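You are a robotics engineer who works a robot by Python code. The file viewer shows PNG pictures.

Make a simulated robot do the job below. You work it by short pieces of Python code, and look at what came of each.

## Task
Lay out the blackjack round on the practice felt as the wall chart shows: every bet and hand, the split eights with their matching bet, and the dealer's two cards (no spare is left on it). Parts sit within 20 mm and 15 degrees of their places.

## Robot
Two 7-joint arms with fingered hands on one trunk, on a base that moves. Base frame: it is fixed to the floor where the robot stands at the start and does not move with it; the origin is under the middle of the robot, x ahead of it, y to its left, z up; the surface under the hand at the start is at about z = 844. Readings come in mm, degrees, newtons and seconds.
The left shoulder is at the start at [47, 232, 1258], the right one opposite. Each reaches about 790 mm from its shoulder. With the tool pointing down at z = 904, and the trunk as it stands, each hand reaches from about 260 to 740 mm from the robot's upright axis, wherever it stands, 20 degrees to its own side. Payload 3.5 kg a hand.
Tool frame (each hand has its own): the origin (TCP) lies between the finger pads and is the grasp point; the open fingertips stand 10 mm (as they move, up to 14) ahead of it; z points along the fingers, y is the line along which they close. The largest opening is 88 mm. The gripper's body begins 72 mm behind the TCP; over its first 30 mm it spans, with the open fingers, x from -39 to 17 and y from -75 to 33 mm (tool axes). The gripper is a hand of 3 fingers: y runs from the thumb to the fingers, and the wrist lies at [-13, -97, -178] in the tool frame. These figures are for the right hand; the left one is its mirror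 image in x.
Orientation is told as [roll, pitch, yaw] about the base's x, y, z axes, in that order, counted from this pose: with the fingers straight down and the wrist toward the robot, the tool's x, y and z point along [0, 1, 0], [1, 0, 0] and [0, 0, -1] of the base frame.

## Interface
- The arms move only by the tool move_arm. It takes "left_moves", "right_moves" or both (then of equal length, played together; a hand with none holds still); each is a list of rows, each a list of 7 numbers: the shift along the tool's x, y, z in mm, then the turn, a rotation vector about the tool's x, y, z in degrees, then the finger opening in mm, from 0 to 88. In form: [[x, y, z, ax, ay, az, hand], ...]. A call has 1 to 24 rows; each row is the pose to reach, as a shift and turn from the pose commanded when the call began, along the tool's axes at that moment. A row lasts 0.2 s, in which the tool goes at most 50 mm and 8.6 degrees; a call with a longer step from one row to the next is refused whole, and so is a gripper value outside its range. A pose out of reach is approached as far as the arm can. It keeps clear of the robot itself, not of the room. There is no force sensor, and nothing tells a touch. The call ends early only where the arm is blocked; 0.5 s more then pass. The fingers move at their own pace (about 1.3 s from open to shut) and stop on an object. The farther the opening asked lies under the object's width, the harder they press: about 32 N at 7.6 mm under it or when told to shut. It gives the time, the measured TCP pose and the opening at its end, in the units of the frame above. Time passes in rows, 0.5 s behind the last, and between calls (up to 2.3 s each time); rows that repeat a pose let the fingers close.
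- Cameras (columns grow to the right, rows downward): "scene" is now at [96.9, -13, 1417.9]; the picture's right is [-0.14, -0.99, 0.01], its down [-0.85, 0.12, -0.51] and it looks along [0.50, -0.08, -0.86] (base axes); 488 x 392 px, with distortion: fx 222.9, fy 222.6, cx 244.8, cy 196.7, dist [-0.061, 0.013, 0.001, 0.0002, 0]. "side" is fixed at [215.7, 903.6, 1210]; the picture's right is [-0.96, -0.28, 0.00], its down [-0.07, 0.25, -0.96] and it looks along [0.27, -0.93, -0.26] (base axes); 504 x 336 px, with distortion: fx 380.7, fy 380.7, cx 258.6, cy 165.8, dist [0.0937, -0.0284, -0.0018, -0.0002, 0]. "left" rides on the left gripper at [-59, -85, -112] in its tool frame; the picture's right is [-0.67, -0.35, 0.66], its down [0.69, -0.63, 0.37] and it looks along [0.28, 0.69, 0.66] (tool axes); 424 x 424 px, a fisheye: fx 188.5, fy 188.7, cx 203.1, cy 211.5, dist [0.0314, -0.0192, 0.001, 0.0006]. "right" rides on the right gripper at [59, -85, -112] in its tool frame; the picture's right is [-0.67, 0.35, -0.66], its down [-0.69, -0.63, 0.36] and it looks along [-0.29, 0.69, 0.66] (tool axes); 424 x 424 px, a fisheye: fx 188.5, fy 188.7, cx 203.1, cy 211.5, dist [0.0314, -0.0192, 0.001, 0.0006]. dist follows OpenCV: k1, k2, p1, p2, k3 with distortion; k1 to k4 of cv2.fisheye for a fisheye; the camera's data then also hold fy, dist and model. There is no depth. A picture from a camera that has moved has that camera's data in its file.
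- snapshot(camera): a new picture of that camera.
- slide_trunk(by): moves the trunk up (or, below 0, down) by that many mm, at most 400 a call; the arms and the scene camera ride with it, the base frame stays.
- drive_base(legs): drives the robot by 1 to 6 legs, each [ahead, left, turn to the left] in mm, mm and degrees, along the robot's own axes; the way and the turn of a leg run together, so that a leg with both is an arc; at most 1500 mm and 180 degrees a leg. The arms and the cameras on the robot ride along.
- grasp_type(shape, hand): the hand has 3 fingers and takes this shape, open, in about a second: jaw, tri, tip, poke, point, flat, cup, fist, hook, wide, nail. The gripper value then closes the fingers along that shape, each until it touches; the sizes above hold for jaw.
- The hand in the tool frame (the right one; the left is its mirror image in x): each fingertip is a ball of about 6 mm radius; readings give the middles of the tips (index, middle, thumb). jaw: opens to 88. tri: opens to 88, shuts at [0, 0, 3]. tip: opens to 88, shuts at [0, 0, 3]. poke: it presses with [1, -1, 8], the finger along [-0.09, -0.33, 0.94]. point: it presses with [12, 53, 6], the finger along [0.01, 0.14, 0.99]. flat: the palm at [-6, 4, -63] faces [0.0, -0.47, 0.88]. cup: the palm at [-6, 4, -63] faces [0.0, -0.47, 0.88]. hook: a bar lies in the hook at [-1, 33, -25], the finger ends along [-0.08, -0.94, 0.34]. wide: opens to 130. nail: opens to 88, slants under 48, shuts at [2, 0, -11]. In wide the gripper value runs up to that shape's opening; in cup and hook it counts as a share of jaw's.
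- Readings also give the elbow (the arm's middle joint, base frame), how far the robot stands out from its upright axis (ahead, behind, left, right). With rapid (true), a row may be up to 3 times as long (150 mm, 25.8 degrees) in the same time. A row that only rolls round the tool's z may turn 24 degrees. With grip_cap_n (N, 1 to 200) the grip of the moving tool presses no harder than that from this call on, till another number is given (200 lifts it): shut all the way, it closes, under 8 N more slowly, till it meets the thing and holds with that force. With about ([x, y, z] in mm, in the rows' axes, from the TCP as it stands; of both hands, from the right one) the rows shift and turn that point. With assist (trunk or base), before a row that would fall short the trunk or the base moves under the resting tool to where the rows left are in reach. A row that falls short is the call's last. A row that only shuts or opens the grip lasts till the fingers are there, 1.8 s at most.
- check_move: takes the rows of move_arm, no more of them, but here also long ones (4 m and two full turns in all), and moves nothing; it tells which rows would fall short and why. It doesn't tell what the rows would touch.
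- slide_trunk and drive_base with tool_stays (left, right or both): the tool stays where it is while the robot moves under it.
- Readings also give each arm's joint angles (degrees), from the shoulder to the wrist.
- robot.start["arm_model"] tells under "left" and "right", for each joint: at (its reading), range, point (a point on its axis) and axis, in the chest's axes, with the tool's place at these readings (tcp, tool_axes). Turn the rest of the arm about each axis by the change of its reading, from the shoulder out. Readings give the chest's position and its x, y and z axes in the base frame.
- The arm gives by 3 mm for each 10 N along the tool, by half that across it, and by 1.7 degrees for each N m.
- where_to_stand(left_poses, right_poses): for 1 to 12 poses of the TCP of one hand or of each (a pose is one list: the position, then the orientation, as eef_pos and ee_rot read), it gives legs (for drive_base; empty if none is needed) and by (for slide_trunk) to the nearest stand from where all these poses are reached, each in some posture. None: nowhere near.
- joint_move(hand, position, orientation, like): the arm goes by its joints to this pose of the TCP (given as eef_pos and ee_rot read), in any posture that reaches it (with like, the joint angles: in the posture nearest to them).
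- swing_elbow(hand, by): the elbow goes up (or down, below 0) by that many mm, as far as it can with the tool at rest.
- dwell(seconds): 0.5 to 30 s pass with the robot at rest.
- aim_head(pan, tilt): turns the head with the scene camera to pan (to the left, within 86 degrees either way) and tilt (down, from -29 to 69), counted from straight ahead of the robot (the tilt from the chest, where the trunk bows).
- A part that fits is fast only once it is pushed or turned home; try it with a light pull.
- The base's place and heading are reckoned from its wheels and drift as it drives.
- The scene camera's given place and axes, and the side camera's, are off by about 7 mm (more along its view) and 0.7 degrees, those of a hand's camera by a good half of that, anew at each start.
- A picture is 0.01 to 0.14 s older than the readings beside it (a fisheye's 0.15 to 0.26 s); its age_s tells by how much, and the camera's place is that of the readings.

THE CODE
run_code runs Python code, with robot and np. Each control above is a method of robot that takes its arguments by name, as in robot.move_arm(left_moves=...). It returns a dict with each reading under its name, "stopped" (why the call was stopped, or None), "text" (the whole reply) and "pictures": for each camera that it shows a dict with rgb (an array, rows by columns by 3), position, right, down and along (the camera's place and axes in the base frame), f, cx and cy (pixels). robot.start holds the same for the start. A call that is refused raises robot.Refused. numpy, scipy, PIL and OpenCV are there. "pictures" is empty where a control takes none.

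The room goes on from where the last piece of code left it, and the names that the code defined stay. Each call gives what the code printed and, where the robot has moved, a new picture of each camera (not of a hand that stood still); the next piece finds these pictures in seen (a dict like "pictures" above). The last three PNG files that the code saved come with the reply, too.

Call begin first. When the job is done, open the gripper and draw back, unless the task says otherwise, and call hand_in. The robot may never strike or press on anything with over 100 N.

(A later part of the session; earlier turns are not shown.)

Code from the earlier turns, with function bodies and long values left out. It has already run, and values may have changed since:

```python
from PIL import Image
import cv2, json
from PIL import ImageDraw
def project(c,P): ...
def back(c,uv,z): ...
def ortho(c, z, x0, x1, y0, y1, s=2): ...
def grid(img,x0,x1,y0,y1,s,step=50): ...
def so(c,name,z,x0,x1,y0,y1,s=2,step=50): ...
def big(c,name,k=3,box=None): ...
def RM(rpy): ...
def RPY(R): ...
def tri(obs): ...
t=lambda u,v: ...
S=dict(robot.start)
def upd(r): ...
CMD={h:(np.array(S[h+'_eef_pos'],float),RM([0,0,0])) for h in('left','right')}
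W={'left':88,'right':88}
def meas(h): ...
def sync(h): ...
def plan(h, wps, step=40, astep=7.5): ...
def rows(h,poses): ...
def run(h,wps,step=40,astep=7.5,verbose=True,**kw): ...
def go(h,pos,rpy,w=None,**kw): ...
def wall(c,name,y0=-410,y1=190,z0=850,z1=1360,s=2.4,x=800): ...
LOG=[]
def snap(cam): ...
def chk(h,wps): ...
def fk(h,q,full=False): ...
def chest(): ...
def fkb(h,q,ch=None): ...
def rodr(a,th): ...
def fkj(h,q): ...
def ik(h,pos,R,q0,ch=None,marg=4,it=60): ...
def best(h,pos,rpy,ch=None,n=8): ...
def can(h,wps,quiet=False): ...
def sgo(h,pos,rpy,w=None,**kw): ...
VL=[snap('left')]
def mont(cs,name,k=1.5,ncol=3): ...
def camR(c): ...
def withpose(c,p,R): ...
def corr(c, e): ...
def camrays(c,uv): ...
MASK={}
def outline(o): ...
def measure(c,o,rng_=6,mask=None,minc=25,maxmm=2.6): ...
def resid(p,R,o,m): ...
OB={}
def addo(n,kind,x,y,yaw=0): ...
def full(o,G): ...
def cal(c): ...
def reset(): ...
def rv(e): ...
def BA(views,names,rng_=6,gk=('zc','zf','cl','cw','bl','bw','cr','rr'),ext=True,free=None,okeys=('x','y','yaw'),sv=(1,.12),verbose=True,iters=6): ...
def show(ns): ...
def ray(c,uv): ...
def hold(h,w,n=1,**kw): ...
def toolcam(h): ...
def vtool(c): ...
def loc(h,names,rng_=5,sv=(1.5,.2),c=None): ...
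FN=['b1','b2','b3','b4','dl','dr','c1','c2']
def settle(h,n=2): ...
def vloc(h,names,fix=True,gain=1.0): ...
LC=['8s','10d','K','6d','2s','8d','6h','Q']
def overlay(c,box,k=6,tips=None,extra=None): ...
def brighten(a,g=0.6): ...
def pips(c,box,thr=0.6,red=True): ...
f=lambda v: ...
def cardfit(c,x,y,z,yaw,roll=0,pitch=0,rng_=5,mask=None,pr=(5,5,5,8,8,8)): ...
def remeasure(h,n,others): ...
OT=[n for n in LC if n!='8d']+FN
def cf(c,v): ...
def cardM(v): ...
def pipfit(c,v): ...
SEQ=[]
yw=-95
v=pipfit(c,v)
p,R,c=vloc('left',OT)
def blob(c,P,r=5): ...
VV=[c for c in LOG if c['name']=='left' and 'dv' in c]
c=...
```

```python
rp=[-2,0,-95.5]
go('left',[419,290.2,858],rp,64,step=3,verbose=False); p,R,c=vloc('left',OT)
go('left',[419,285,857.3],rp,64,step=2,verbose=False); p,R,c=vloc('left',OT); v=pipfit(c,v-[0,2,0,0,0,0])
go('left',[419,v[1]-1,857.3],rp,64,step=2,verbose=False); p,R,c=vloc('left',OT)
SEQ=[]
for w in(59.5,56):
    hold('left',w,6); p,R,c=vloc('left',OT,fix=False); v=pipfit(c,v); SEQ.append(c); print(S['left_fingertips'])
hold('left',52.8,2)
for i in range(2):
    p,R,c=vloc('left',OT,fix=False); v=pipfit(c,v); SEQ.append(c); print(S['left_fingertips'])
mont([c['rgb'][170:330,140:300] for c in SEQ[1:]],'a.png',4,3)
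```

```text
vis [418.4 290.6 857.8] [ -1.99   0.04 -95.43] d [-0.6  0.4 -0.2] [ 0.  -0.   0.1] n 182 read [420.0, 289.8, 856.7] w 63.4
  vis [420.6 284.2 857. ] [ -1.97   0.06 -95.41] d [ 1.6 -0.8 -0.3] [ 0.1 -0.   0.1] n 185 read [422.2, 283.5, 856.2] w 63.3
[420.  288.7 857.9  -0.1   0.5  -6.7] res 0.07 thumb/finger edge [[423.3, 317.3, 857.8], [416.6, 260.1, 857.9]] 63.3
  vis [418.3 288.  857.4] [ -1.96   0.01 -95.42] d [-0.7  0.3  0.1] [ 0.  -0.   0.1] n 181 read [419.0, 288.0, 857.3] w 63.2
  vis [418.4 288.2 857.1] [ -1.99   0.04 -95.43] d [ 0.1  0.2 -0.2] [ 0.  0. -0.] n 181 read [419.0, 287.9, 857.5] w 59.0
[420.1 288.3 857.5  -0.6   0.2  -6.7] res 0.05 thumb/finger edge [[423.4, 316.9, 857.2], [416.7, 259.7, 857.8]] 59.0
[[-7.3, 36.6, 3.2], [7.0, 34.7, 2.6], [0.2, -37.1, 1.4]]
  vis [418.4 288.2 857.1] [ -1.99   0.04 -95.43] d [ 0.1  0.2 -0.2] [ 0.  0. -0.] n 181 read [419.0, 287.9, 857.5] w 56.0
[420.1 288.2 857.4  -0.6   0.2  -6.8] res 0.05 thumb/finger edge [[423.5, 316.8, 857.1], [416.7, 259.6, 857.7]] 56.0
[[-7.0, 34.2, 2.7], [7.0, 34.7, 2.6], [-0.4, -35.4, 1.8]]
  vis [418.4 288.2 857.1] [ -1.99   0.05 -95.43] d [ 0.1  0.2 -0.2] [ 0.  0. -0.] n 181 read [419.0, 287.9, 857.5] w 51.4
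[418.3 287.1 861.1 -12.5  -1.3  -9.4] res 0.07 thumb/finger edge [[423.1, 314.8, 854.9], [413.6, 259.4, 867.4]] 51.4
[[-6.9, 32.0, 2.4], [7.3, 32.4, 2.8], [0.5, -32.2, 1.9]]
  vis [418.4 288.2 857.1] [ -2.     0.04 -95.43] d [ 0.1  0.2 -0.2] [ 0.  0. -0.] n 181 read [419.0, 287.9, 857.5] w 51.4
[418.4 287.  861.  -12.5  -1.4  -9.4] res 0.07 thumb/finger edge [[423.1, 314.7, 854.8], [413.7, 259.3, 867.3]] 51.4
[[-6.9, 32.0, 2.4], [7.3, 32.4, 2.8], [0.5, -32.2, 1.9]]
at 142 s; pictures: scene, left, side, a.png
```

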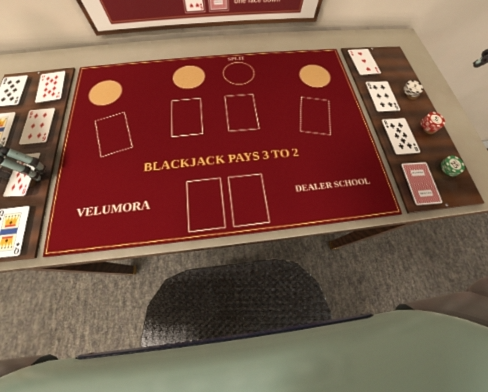

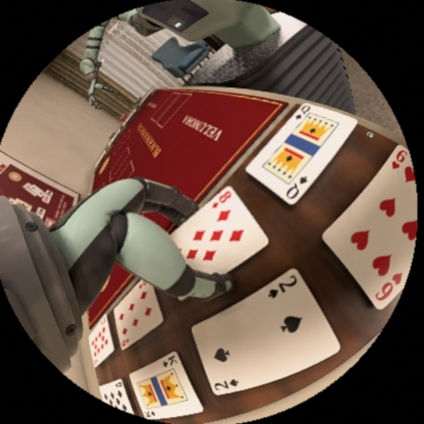

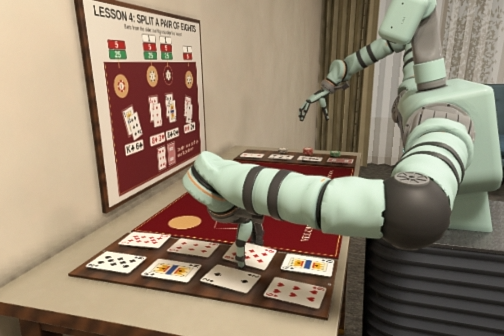

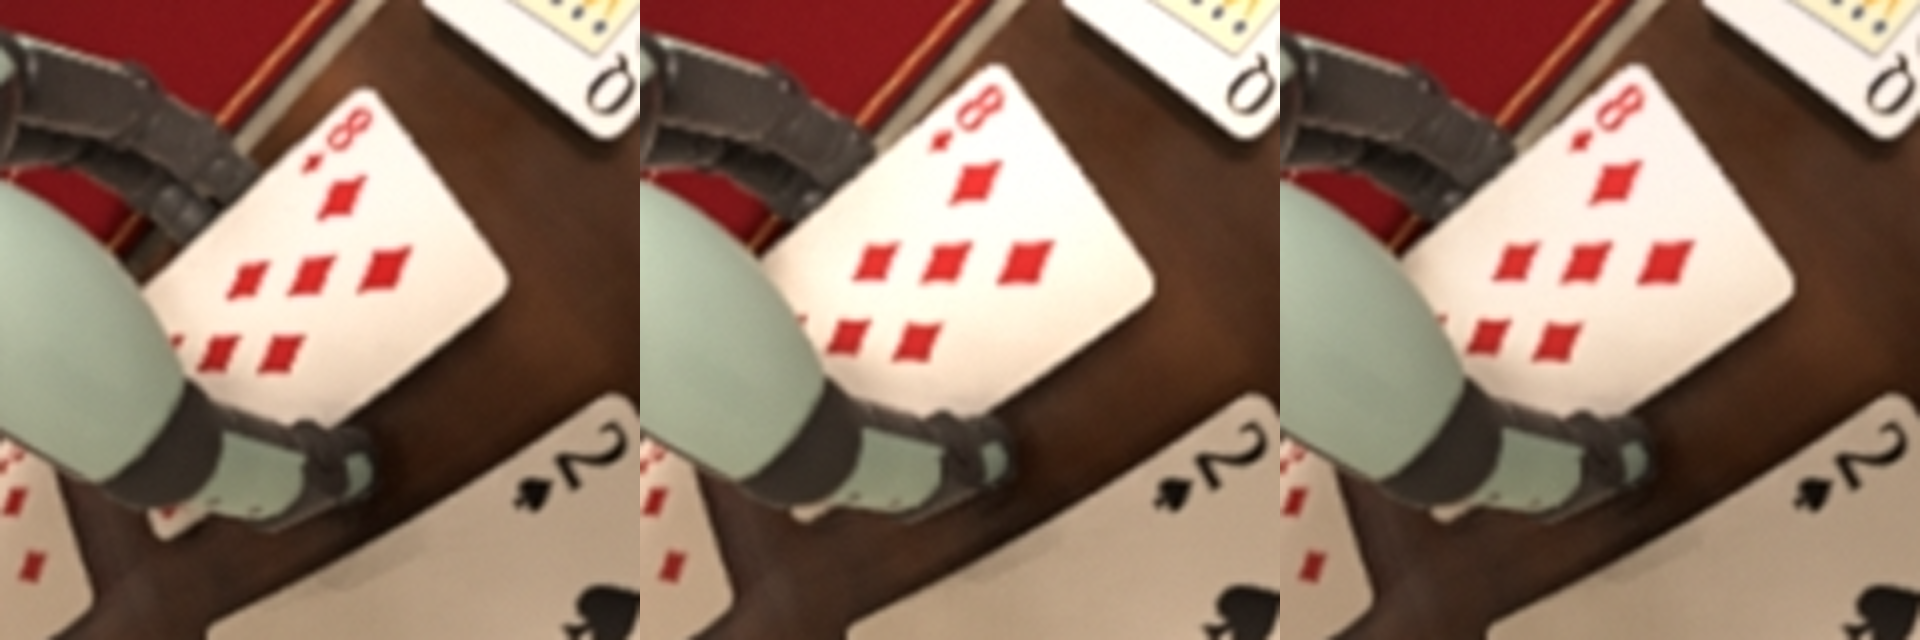

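```python
hold('left',64,5); p,R,c=vloc('left',OT); v=pipfit(c,np.array([419.5,288,857.7,0,0,-8]))
rp=[0,-3,-90+v[5]*0.6]
go('left',[v[0]-1,v[1]-0.7,859],rp,64,step=2,verbose=False); p,R,c=vloc('left',OT)
print('tips',np.round([p+R@np.array(t_) for t_ in S['left_fingertips']],1).tolist())
go('left',[v[0]-1,v[1]-0.7,857],rp,64,step=2,verbose=False); p,R,c=vloc('left',OT); v=pipfit(c,v)
SEQ=[]
for w in(59.5,56):
    hold('left',w,6); p,R,c=vloc('left',OT,fix=False); v=pipfit(c,v); SEQ.append(c); print(S['left_fingertips'])
hold('left',52.8,2)
for i in range(2):
    p,R,c=vloc('left',OT,fix=False); v=pipfit(c,v); SEQ.append(c); print(S['left_fingertips'])
mont([c['rgb'][170:330,140:300] for c in SEQ[1:]],'a.png',4,3)
```

```text
vis [418.4 288.2 857.1] [ -1.99   0.04 -95.43] d [ 0.1  0.2 -0.2] [ 0.  0. -0.] n 181 read [419.0, 287.9, 857.5] w 62.7
[418.6 288.8 857.8  -0.5   0.2  -8.6] res 0.05 thumb/finger edge [[422.9, 317.2, 857.5], [414.4, 260.3, 858.0]] 62.7
  vis [418.3 288.  859.6] [ -0.1   -3.06 -95.46] d [ 0.7 -0.1  0.6] [-0.1  0.1 -0.3] n 174 read [419.7, 286.7, 858.5] w 62.6
tips [[408.1, 251.2, 858.7], [421.9, 248.8, 858.7], [422.7, 324.9, 856.1]]
  vis [417.1 287.2 857.8] [  0.37  -2.96 -95.  ] d [-0.6 -0.9  0.8] [ 0.  -0.4  0.2] n 173 read [418.4, 286.5, 856.6] w 62.5
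[418.6 288.6 857.7  -0.9   0.4  -8.9] res 0.05 thumb/finger edge [[423.1, 317.1, 857.3], [414.2, 260.2, 858.1]] 62.5
  vis [417.1 287.8 858. ] [  0.33  -2.85 -95.04] d [0.  0.6 0.2] [ 0.1  0.  -0. ] n 169 read [418.6, 288.7, 857.1] w 60.6
[418.6 288.9 858.   -0.2   0.2  -8.5] res 0.07 thumb/finger edge [[422.8, 317.4, 857.9], [414.3, 260.4, 858.1]] 60.6
[[-7.2, 37.3, 3.8], [6.9, 36.6, 3.3], [-0.3, -37.5, 2.8]]
  vis [417.1 287.9 857.8] [  0.34  -2.89 -95.01] d [-0.   0.7 -0. ] [ 0.1  0.  -0. ] n 165 read [418.5, 288.8, 856.9] w 54.3
[418.1 288.5 857.8  -0.2   0.2  -7.4] res 0.05 thumb/finger edge [[421.8, 317.0, 857.7], [414.4, 259.9, 857.9]] 54.3
[[-6.9, 33.8, 2.4], [6.2, 33.9, 4.0], [-0.4, -34.4, 2.6]]
  vis [417.  287.6 858.1] [  0.32  -2.87 -95.01] d [-0.1  0.4  0.3] [ 0.1  0.  -0. ] n 169 read [418.5, 288.5, 857.2] w 54.8
[418.3 289.5 860.7   7.    1.3  -8. ] res 0.04 thumb/finger edge [[422.4, 317.8, 864.2], [414.3, 261.2, 857.2]] 54.8
[[-6.6, 32.0, 2.9], [6.6, 33.7, 3.2], [-0.3, -33.5, 3.4]]
  vis [417.  287.6 858.1] [  0.3   -2.87 -95.02] d [-0.1  0.5  0.3] [ 0.1  0.1 -0. ] n 169 read [418.5, 288.5, 857.2] w 54.8
[418.4 289.5 860.7   7.1   1.3  -8. ] res 0.04 thumb/finger edge [[422.4, 317.7, 864.2], [414.3, 261.2, 857.2]] 54.8
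[[-6.6, 32.0, 2.9], [6.6, 33.7, 3.2], [-0.3, -33.5, 3.4]]
at 153 s; pictures: scene, left, side, a.png
```

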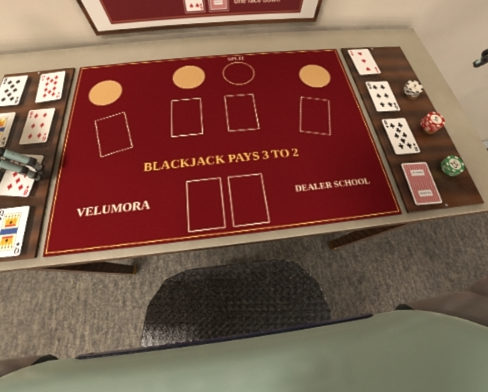

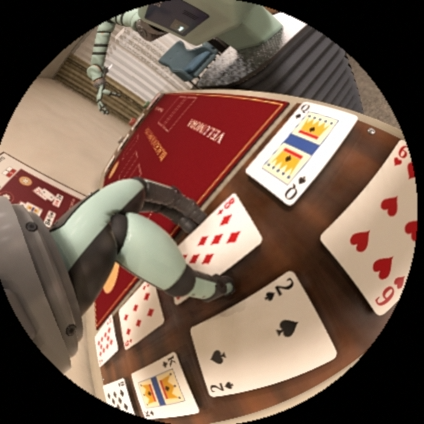

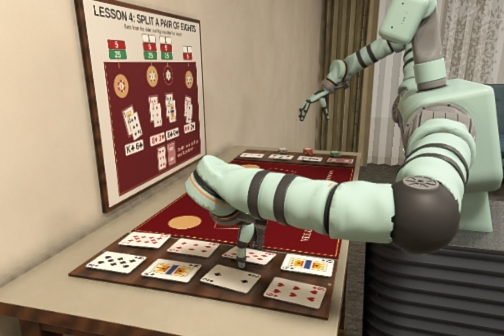

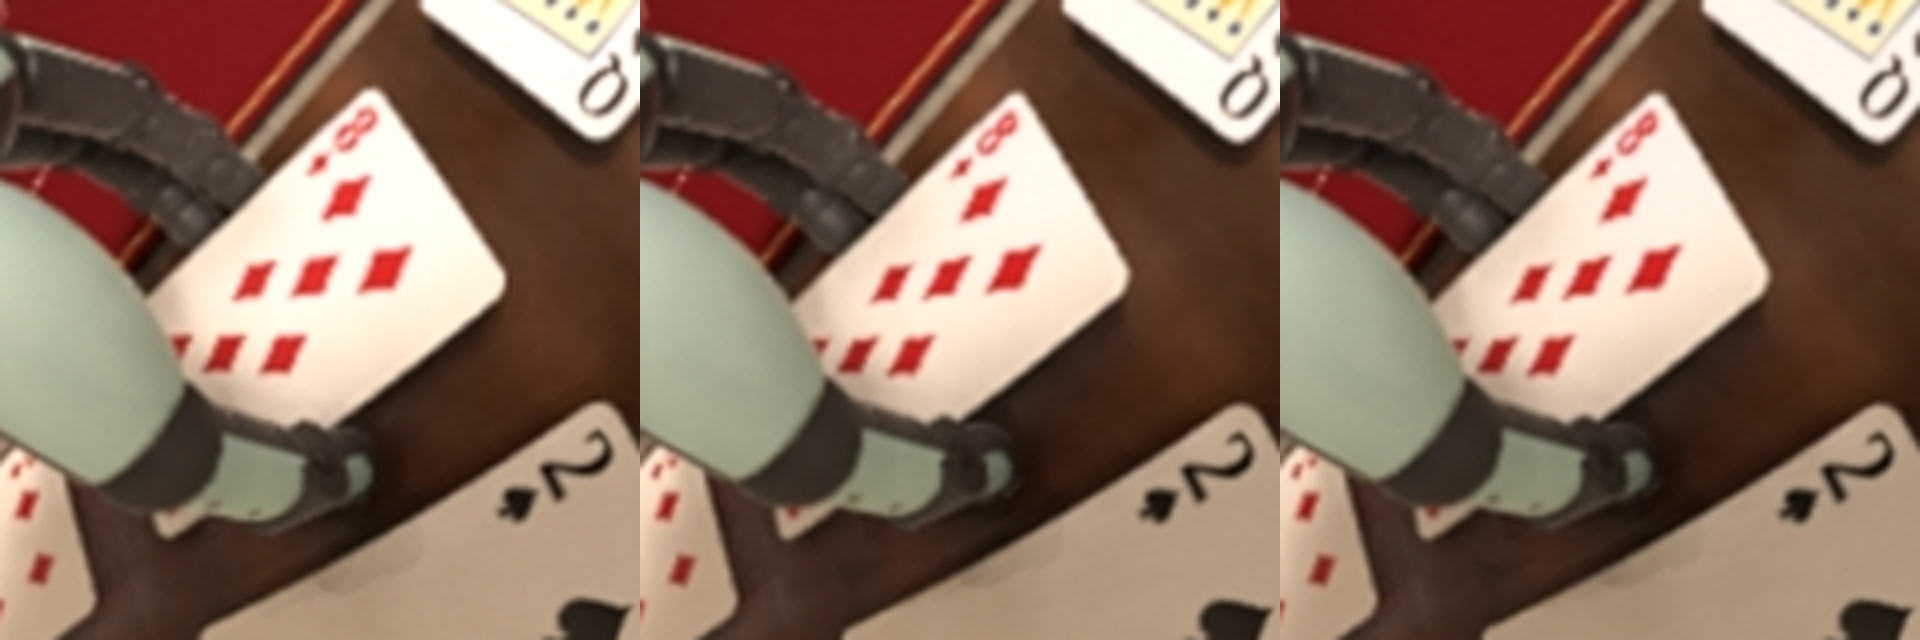

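```python
SEQ=[]
for dz in(2.5,3,0):
    p,R=CMD['left']; run('left',[(p+[0,0,dz],R,W['left'],1)],verbose=False)
    p,R,c=vloc('left',OT,fix=False); v=pipfit(c,v+[0,0,dz/2,0,0,0]); SEQ.append(c)
mont([c['rgb'][170:330,140:300] for c in SEQ],'a.png',4,3)
```

```text
vis [416.1 287.2 858.9] [  0.3   -3.15 -95.03] d [-1.   0.1 -1.4] [-0.2  0.1 -0. ] n 174 read [417.6, 287.2, 857.8] w 52.1
[418.1 288.5 862.3  11.    1.9  -8.3] res 0.08 thumb/finger edge [[422.3, 316.5, 867.8], [413.8, 260.6, 856.8]] 52.1
  vis [417.1 288.  862.8] [  0.26  -3.12 -95.03] d [-0.   0.8 -0.5] [-0.1  0.1 -0. ] n 183 read [418.0, 287.4, 861.3] w 52.2
[418.2 285.  858.8   2.7   0.7  -8.2] res 0.04 thumb/finger edge [[422.3, 313.5, 860.2], [414.1, 256.5, 857.4]] 52.2
  vis [417.1 287.9 862.8] [  0.27  -3.12 -95.03] d [ 0.   0.8 -0.5] [-0.2  0.1 -0. ] n 183 read [417.9, 287.3, 861.3] w 52.2
[418.2 285.  858.8   2.9   0.8  -8.2] res 0.04 thumb/finger edge [[422.3, 313.4, 860.3], [414.1, 256.5, 857.4]] 52.2
at 157 s; pictures: scene, left, side, a.png
```

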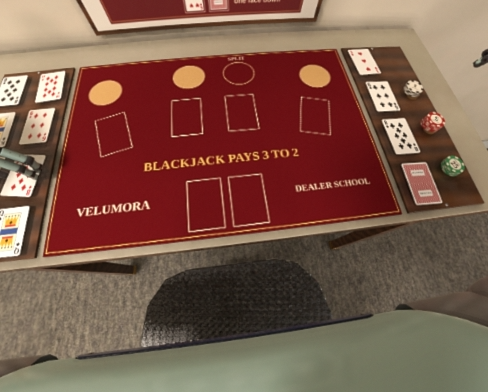

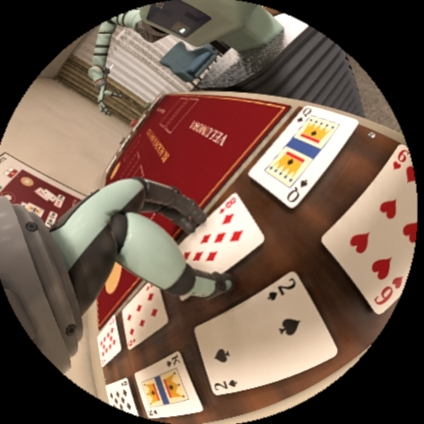

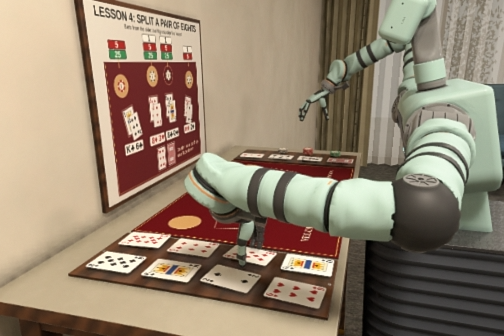

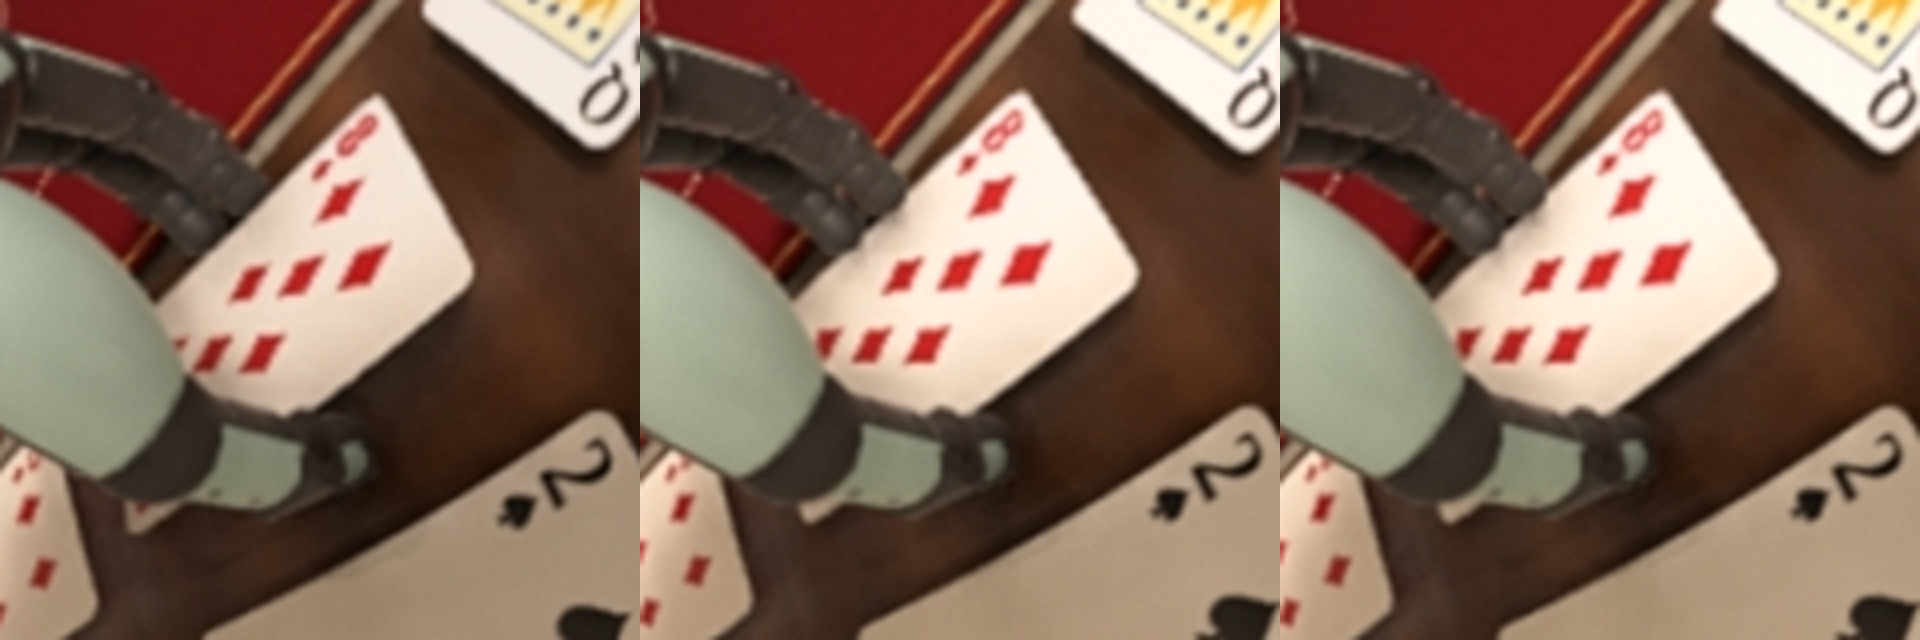

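```python
hold('left',66,6,grip_cap_n=5)
p,R=CMD['left']; run('left',[(p+[0,0,30],R,66,8)],verbose=False)
go('left',[450,283,905],[0,0,-90],66,verbose=False)
v,k,c=remeasure('left','8d',LC+FN); OB['8d'].update(x=v[0],y=v[1],yaw=v[5])
sgo('left',[400,330,1000],[0,0,-50],66)
sgo('left',[330,420,1100],[0,0,10],66)
r=sgo('left',[290,660,1185],[0,0,17],66)
upd(robot.grasp_type(shape='nail',hand='left')); W['left']=88
NT=[];ims=[]
for w in(70,64,60,56,52,48,44,40,35,30):
    hold('left',w,5); cs=snap('side'); c=snap('left'); NT.append((w,cs,c)); print(w,S['left_width'],S['left_fingertips'][0],S['left_fingertips'][2])
big(NT[4][1],'a.png',3)
```

```text
  vis [451.1 282.7 905.1] [ -0.36  -0.08 -89.88] d [ 1.1 -0.3  0.1] [-0.1  0.4  0.1] n 232 read [452.1, 282.0, 905.3] w 66.0
  card 8d [418.5 284.7 857.5   0.1   0.4  -8.1] 36
left at [398.2, 332.7, 997.1] [-0.1, 0.1, -50.2] w 66.0 err [-1.8  2.7 -2.9] t 162.9
   q [-14.2, 86.5, 48.6, 107.3, 146.6, -97.3, -5.7] elbow [78.6, 442.7, 1067.5]
left at [330.3, 422.0, 1098.5] [-0.1, 0.0, 9.9] w 66.0 err [ 0.3  2.  -1.5] t 164.9
   q [-38.0, 81.1, 91.1, 111.7, 133.4, -114.4, 55.0] elbow [12.9, 434.4, 1093.7]
left hand would fall short: row 1 (row 1: the arm is stretched; short by 4.0 mm and 0.0 degrees; another posture of the arm reaches the last pose; with assist the robot looks for a place from which the rows are in reach)
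70 69.9 [-0.6, 41.2, 2.0] [0.1, -40.6, 1.6]
64 64.2 [-0.4, 37.6, -1.1] [0.3, -38.4, -2.2]
60 60.0 [-0.6, 35.5, -3.5] [0.6, -36.0, -4.5]
56 56.5 [0.0, 34.7, -6.7] [0.0, -34.9, -6.9]
52 51.3 [0.3, 32.1, -8.3] [-0.8, -32.1, -9.7]
48 47.7 [-0.3, 30.3, -9.3] [0.0, -30.9, -11.0]
44 42.6 [-0.7, 27.6, -9.9] [-1.0, -28.4, -11.5]
40 41.2 [-0.5, 26.8, -9.8] [-0.5, -26.7, -11.6]
35 34.5 [-1.3, 23.9, -10.9] [-0.1, -24.0, -10.8]
30 29.6 [-0.6, 20.7, -9.6] [-1.1, -21.9, -11.7]
at 179 s; pictures: scene, left, side, a.png
```

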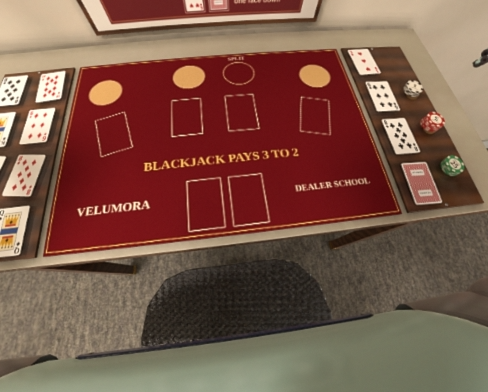

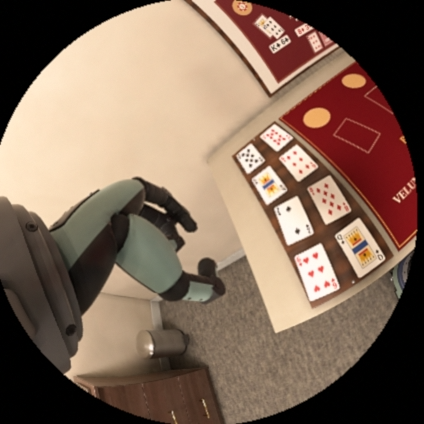

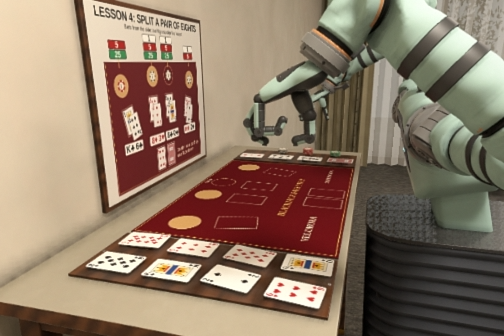

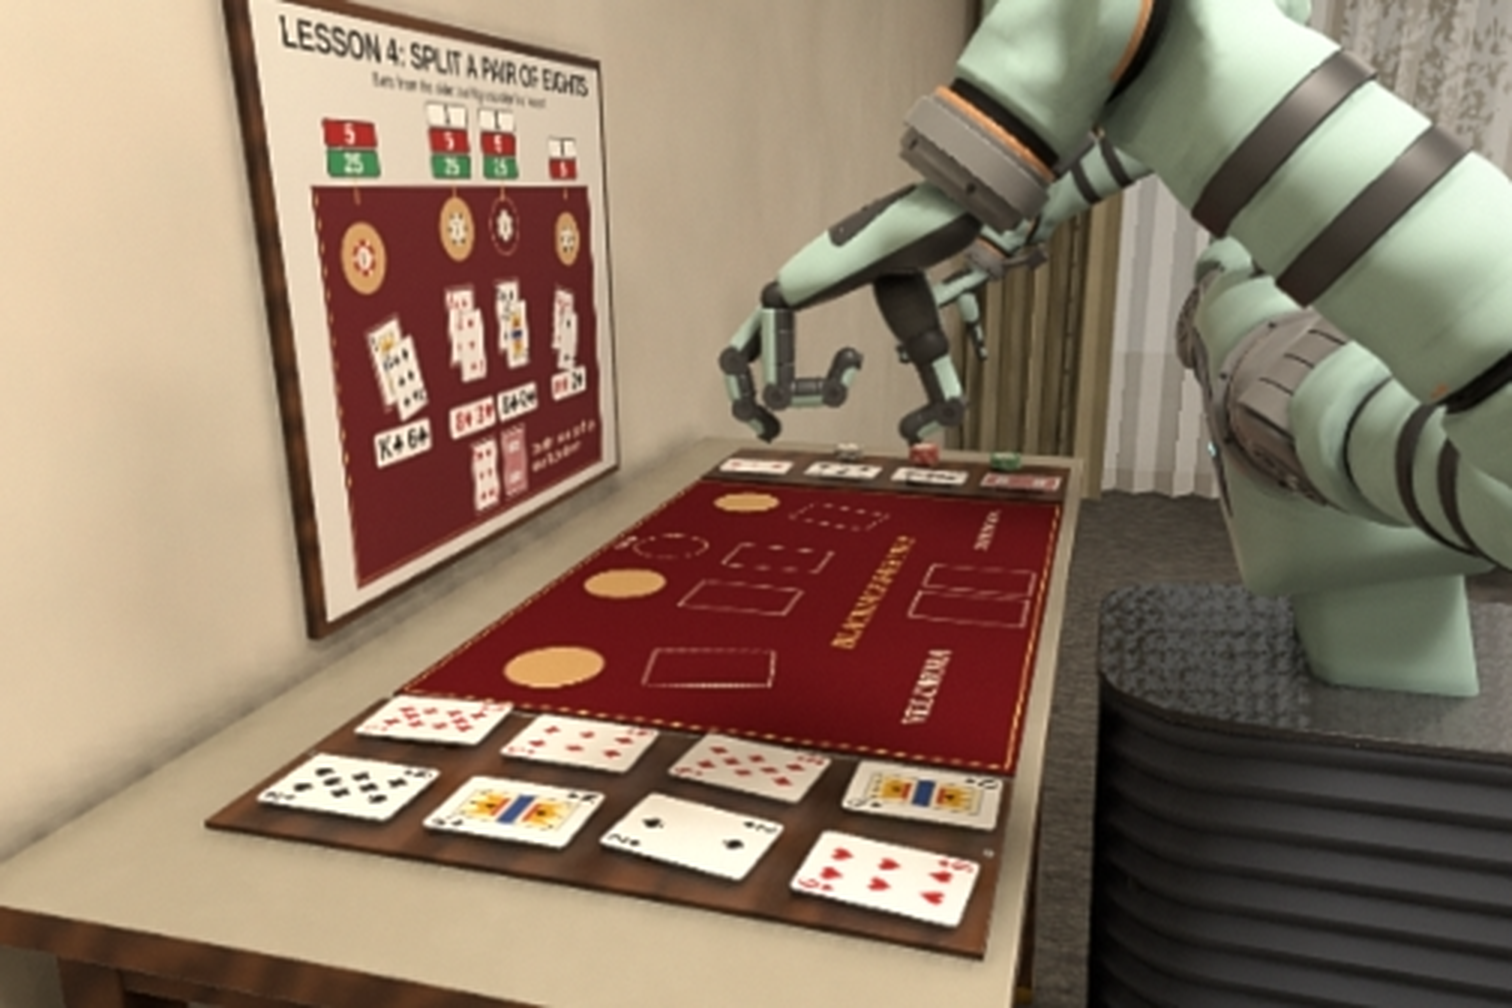

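```python
r=sgo('left',[315,625,1180],[0,0,20],70)
if r is None: r=sgo('left',[315,610,1170],[0,0,20],70)
NT=[]
for w in(70,60,56,52,48,44,38):
    hold('left',w,6); cs=snap('side'); c=snap('left'); NT.append((w,cs,c)); print(w,S['left_width'],S['left_fingertips'][0],S['left_fingertips'][2])
def sideview(cs,h='left',s=8,ylim=62,z0=-45,z1=15):
    p=np.array(cs['S'][h+'_eef_pos']);R=RM(cs['S'][h+'_ee_rot'])
    ys=ylim-(np.arange(2*ylim*s)+.5)/s; zs=z0+(np.arange((z1-z0)*s)+.5)/s
    Z,Y=np.meshgrid(zs,ys,indexing='ij'); P=p+Y[...,None]*R[:,1]+Z[...,None]*R[:,2]
    uv=project(cs,P).astype(np.float32); return cv2.remap(cs['rgb'],uv[...,0],uv[...,1],cv2.INTER_LANCZOS4)
ims=[]
for w,cs,c in NT[1:]:
    im=Image.fromarray(brighten(sideview(cs),0.75)); ImageDraw.Draw(im).text((5,5),str(w),fill=(0,0,255)); ims.append(np.array(im))
mont(ims,'a.png',1,2)
```

```text
left at [313.0, 628.3, 1178.3] [-0.2, 0.1, 19.9] w 69.4 err [-2.   3.3 -1.7] t 181.6
   q [-34.0, 102.7, 98.2, 46.2, 122.5, -126.7, 24.2] elbow [96.0, 429.5, 1166.4]
70 69.4 [-0.3, 40.2, 1.4] [0.5, -42.1, 0.7]
60 59.8 [0.2, 35.9, -4.1] [-0.6, -37.2, -4.4]
56 56.1 [0.0, 29.2, -6.6] [-0.4, -30.8, -5.8]
52 54.9 [-0.2, 28.2, -7.2] [-1.2, -29.8, -7.3]
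48 48.6 [-0.5, 29.4, -9.7] [-0.1, -30.2, -10.6]
44 43.2 [0.2, 28.5, -11.1] [-0.2, -29.3, -10.0]
38 38.8 [-1.0, 25.1, -11.0] [-0.9, -25.9, -10.3]
at 193 s; pictures: scene, left, side, a.png
```

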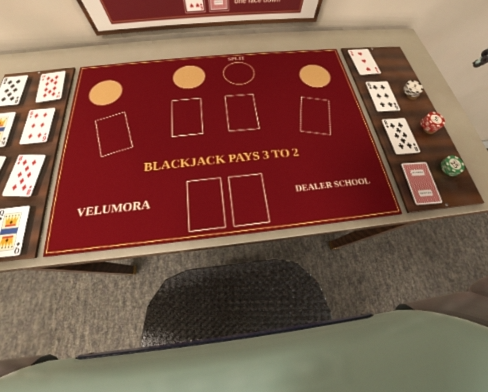

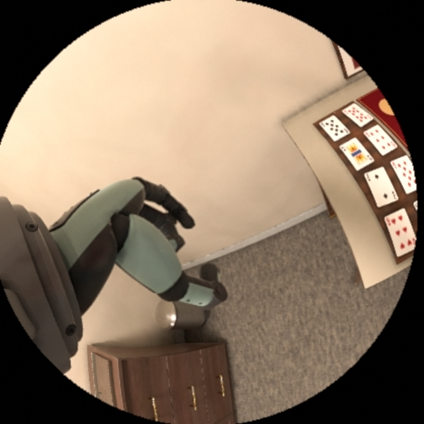

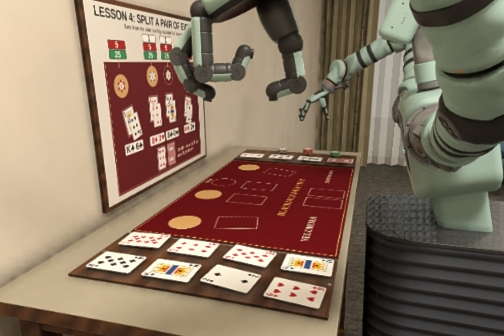

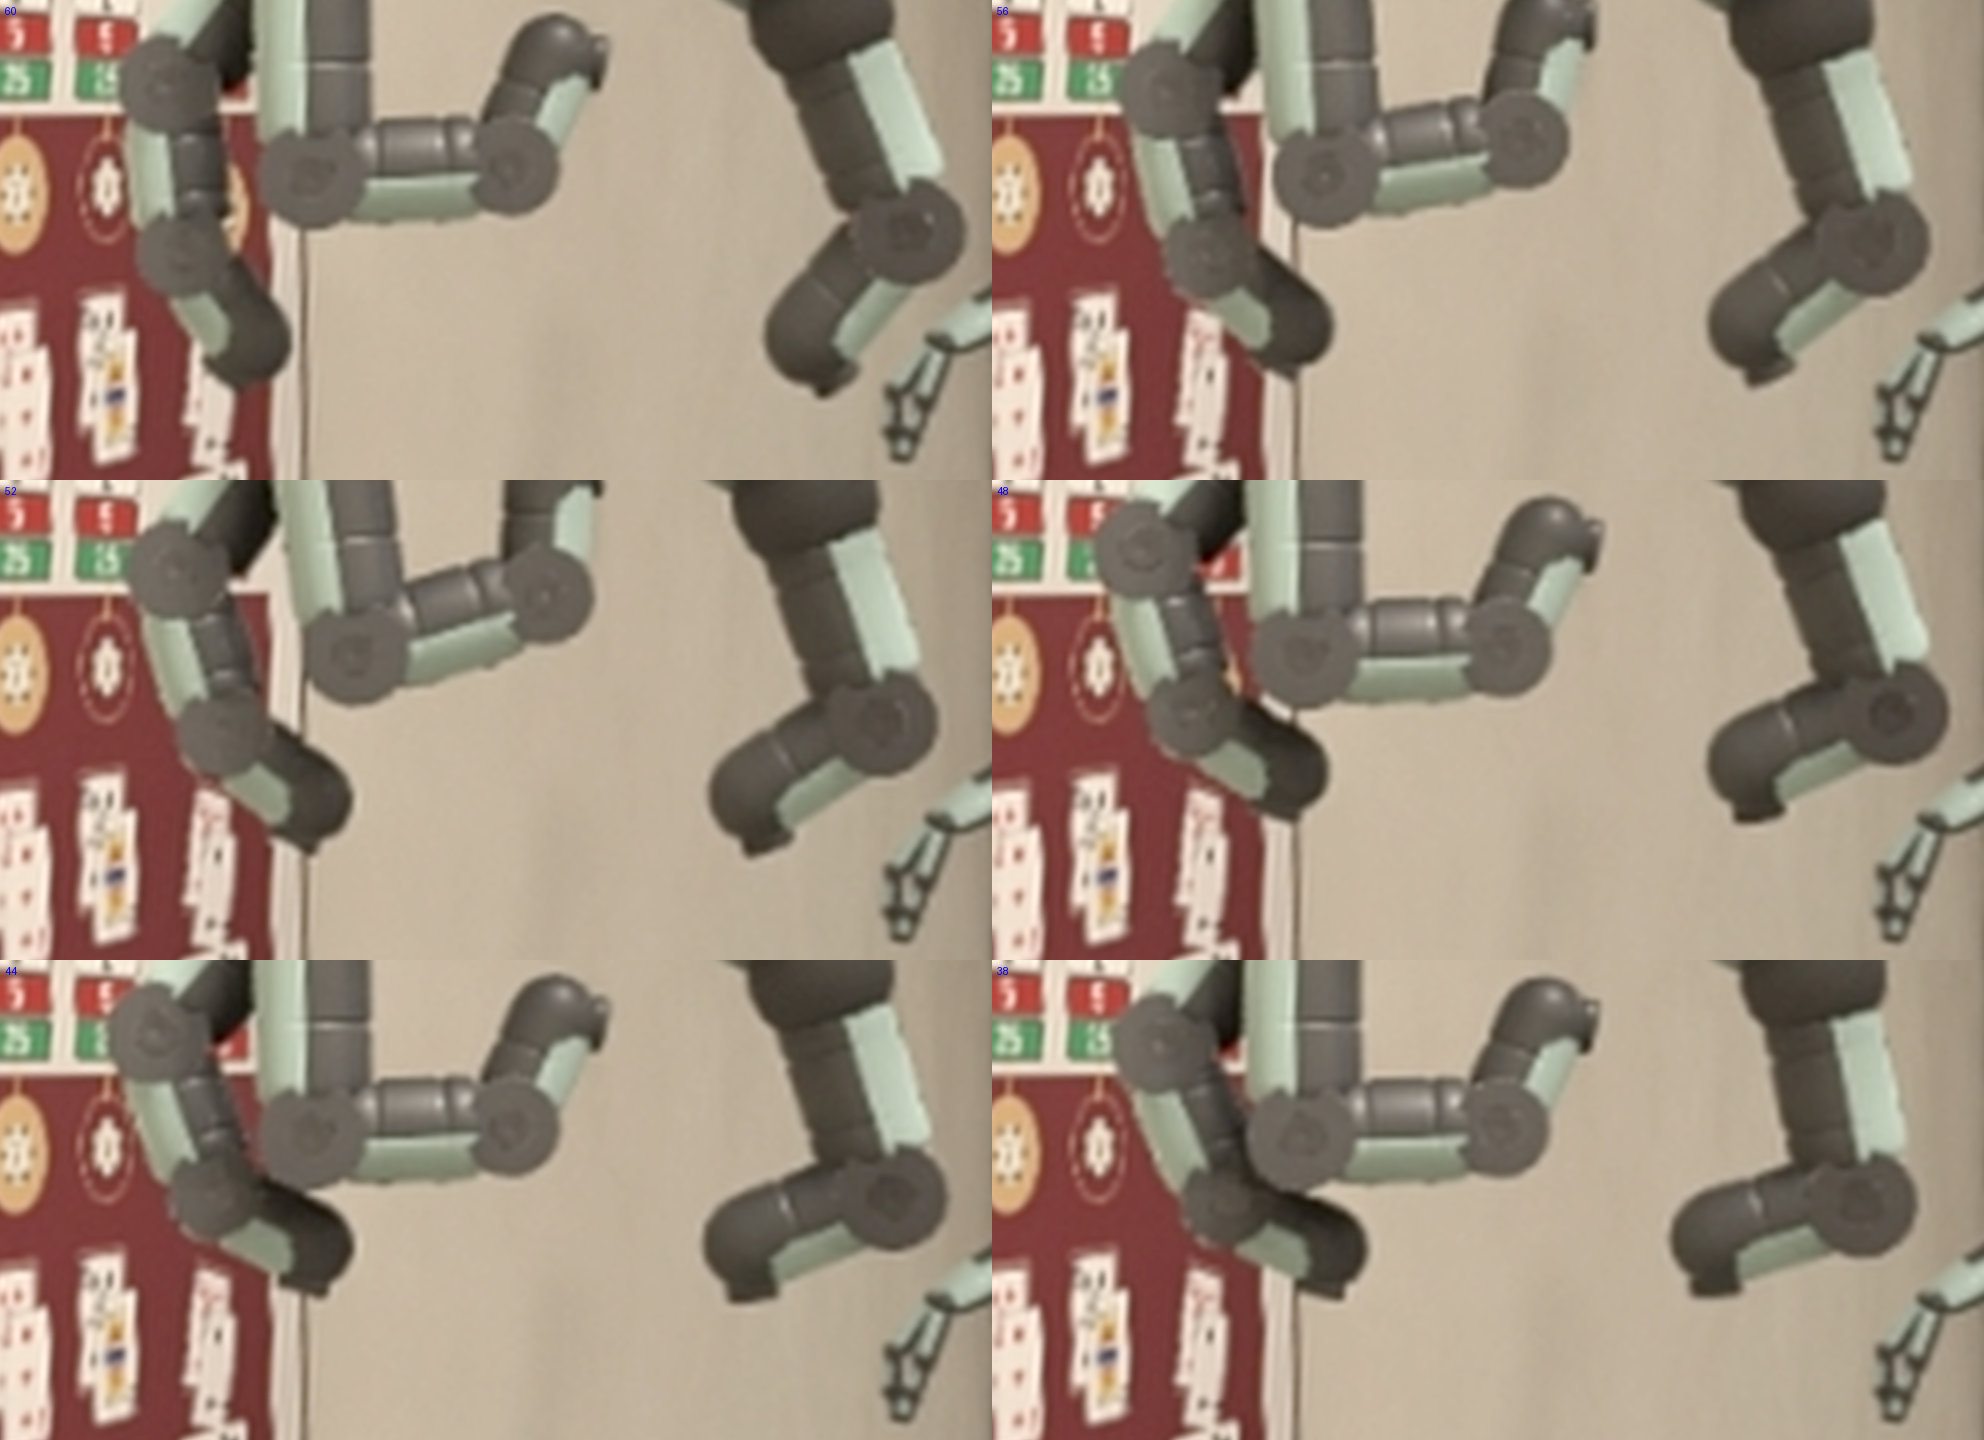

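```python
upd(robot.grasp_type(shape='tri',hand='left')); W['left']=88
sgo('left',[380,400,1050],[0,0,-20],66)
sgo('left',[450,300,940],[0,0,-60],66)
o=OB['8d']; rp=[0,-1.2,-90+o['yaw']]
go('left',[o['x']-1,o['y']-.5,900],rp,66,verbose=False)
go('left',[o['x']-1,o['y']-.5,873],rp,66,step=15,verbose=False); vloc('left',OT)
go('left',[o['x']-1,o['y']-.5,860],rp,66,step=6,verbose=False); vloc('left',OT)
go('left',[o['x']-1,o['y']-.5,857.6],rp,66,step=6,verbose=False); p,R,c=vloc('left',OT)
v=pipfit(c,np.array([o['x'],o['y'],857.7,0,0,o['yaw']]))
hold('left',60,6,grip_cap_n=1); p,R,c=vloc('left',OT); v=pipfit(c,v); print(S['left_fingertips'])
```

```text
left at [378.7, 399.4, 1049.8] [0.2, 0.0, -20.0] w 66.2 err [-1.3 -0.6 -0.2] t 196.2
   q [-27.9, 84.1, 70.8, 105.3, 137.5, -101.0, 19.0] elbow [44.1, 443.8, 1082.6]
left at [450.8, 300.5, 938.0] [0.0, 0.1, -60.0] w 66.3 err [ 0.8  0.5 -2. ] t 198.0
   q [-4.3, 102.1, 17.0, 102.6, 150.6, -72.9, -33.3] elbow [127.0, 435.8, 1128.7]
  vis [417.8 285.8 871. ] [  0.07  -1.07 -98.1 ] d [ 0.3  1.6 -2. ] [ 0.1 -0.1 -0. ] n 192 read [418.8, 285.2, 870.6] w 66.3
  vis [417.2 283.7 860.3] [  0.13  -1.07 -98.07] d [-0.3 -0.4  0.3] [ 0.1 -0.2 -0. ] n 184 read [418.8, 283.5, 860.3] w 66.3
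  vis [417.5 284.  858. ] [  0.12  -1.6  -98.05] d [ 0.  -0.1  0.4] [-0.4 -0.1  0. ] n 180 read [419.2, 283.8, 856.7] w 66.3
[418.2 285.  857.8  -0.4   0.1  -8.1] res 0.04 thumb/finger edge [[422.3, 313.6, 857.6], [414.2, 256.5, 858.0]] 66.3
  vis [417.5 284.  857.9] [  0.15  -1.6  -98.04] d [-0. -0. -0.] [-0. -0.  0.] n 182 read [419.2, 283.8, 856.7] w 61.0
[418.2 285.1 857.8  -0.4   0.1  -8.1] res 0.05 thumb/finger edge [[422.3, 313.6, 857.6], [414.2, 256.6, 858.0]] 61.0
[[-6.9, 35.9, 3.2], [6.7, 36.9, 2.4], [-0.7, -36.3, 2.9]]
at 206 s; pictures: scene, left, side
```

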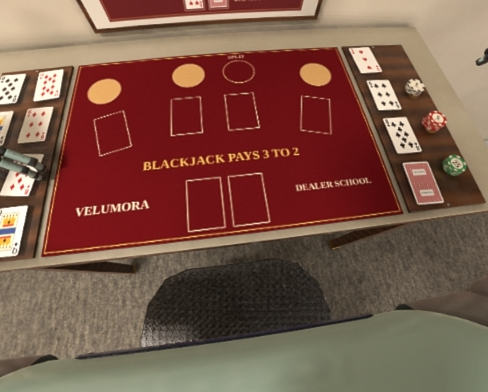

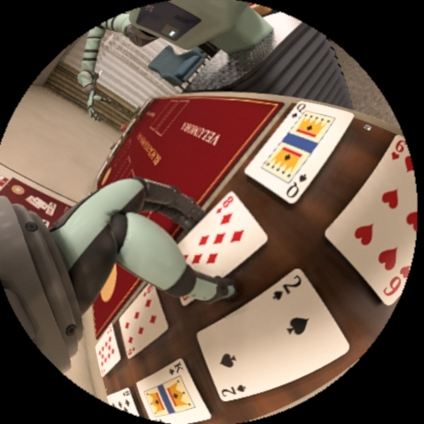

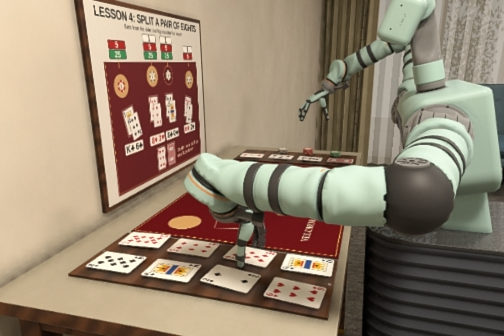

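```python
go('left',[o['x']-1,o['y']-.3,857.5],rp,60,verbose=False); p,R,c0=vloc('left',OT,fix=False)
p,R=CMD['left']; t0=S['time_s']
run('left',[(p+[0.05,0,0],R,53)],verbose=False); print(S['time_s']-t0,S['left_width'])
SEQ=[]
for i in range(14):
    r=robot.snapshot(camera='left'); c=r['pictures']['left']; c['name']='left'; c['S']=dict(S); c['t']=r.get('time_s'); c['txt']=r['text']; SEQ.append(c)
print(SEQ[0]['txt'],SEQ[-1]['txt'])
for c in SEQ:
    for k in('position','right','down','along','dv'): c[k]=c0[k]
    v=pipfit(c,v)
settle('left'); print(S['left_width'],S['left_fingertips'],S['time_s']-t0)
```

```text
vis [416.6 284.6 857.4] [ -0.41  -1.07 -98.03] d [-1.   0.2 -0.1] [0.2 0.4 0. ] n 179 read [418.2, 284.9, 857.2] w 61.0
1.299999999999983 55.5
taken taken
[419.2 285.4 859.3   3.1   1.5 -10. ] res 0.08 thumb/finger edge [[424.2, 313.7, 860.8], [414.2, 257.1, 857.7]] 55.5
[419.2 285.4 859.3   3.1   1.5 -10. ] res 0.08 thumb/finger edge [[424.2, 313.7, 860.8], [414.2, 257.1, 857.7]] 55.5
[419.2 285.4 859.3   3.1   1.5 -10. ] res 0.08 thumb/finger edge [[424.2, 313.8, 860.9], [414.1, 257.1, 857.8]] 55.5
[419.2 285.5 859.4   3.1   1.6 -10. ] res 0.09 thumb/finger edge [[424.2, 313.8, 860.9], [414.1, 257.2, 857.8]] 55.5
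[419.2 285.4 859.2   3.1   1.4 -10. ] res 0.08 thumb/finger edge [[424.2, 313.7, 860.8], [414.2, 257.0, 857.7]] 55.5
[419.2 285.4 859.2   3.1   1.4 -10. ] res 0.08 thumb/finger edge [[424.2, 313.7, 860.8], [414.2, 257.0, 857.7]] 55.5
[419.2 285.4 859.3   3.1   1.5 -10. ] res 0.08 thumb/finger edge [[424.2, 313.7, 860.8], [414.2, 257.1, 857.7]] 55.5
[419.2 285.4 859.2   3.1   1.5 -10. ] res 0.08 thumb/finger edge [[424.2, 313.7, 860.8], [414.2, 257.1, 857.7]] 55.5
[419.2 285.3 859.2   3.1   1.4 -10. ] res 0.08 thumb/finger edge [[424.2, 313.6, 860.7], [414.2, 257.0, 857.6]] 55.5
[419.2 285.4 859.3   3.1   1.4 -10. ] res 0.08 thumb/finger edge [[424.2, 313.7, 860.8], [414.2, 257.1, 857.7]] 55.5
[419.1 285.5 859.4   3.2   1.6 -10. ] res 0.09 thumb/finger edge [[424.2, 313.8, 861.0], [414.1, 257.2, 857.8]] 55.5
[419.2 285.4 859.3   3.1   1.5 -10. ] res 0.08 thumb/finger edge [[424.2, 313.8, 860.9], [414.2, 257.1, 857.8]] 55.5
[419.1 285.5 859.4   3.2   1.6 -10.1] res 0.09 thumb/finger edge [[424.2, 313.8, 861.0], [414.1, 257.2, 857.9]] 55.5
[419.2 285.4 859.3   3.1   1.4 -10. ] res 0.08 thumb/finger edge [[424.2, 313.7, 860.8], [414.2, 257.1, 857.7]] 55.5
52.9 [[-7.8, 32.1, 3.1], [8.3, 31.7, 2.8], [0.3, -33.7, 2.6]] 2.0
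at 209 s; pictures: scene, left, side
```

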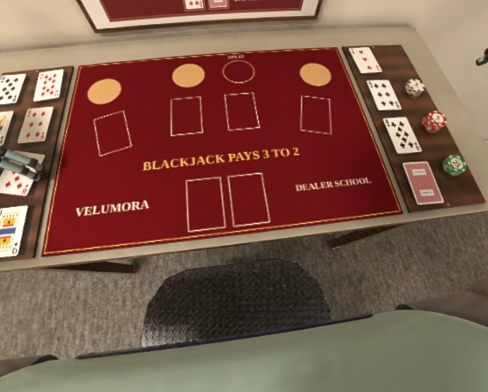

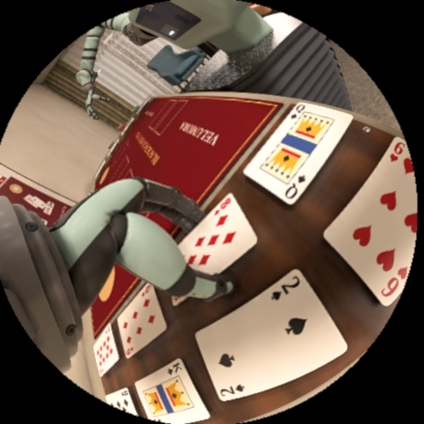

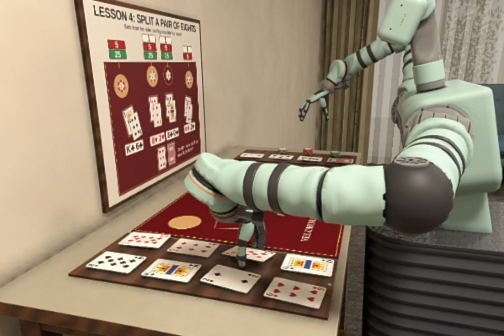

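```python
p,R,c=vloc('left',OT,fix=False); v=pipfit(c,v); SEQ=[c]
for dz in(2.5,3):
    p,R=CMD['left']; run('left',[(p+[0,0,dz],R,W['left'],1)],verbose=False)
    p,R,c=vloc('left',OT,fix=False); v=pipfit(c,v+[0,0,dz/2,0,0,0]); SEQ.append(c)
mont([c['rgb'][170:330,140:300] for c in SEQ],'a.png',4,3)
```

```text
vis [416.6 284.6 857.5] [ -0.45  -1.09 -98.05] d [-1.   0.2 -0. ] [0.2 0.4 0. ] n 179 read [418.2, 284.9, 857.2] w 52.4
[419.8 286.3 862.1  12.1   2.4  -9.9] res 0.06 thumb/finger edge [[424.8, 314.0, 868.1], [414.7, 258.6, 856.0]] 52.4
  vis [416.8 284.1 860.6] [ -0.48  -1.1  -98.07] d [-0.8 -0.3  0.6] [ 0.2  0.5 -0. ] n 184 read [418.9, 283.8, 859.7] w 52.4
[419.9 284.6 861.5  11.5   2.5 -10.2] res 0.09 thumb/finger edge [[425.2, 312.3, 867.3], [414.7, 256.9, 855.8]] 52.4
  vis [416.4 283.3 863.1] [ -0.53  -1.08 -98.08] d [-1.2 -1.1  0.1] [ 0.2  0.5 -0. ] n 186 read [417.0, 282.6, 862.4] w 52.9
[419.3 281.1 859.2   5.9   1.2  -9.3] res 0.08 thumb/finger edge [[424.0, 309.3, 862.2], [414.6, 252.8, 856.3]] 52.9
at 212 s; pictures: scene, left, side, a.png
```

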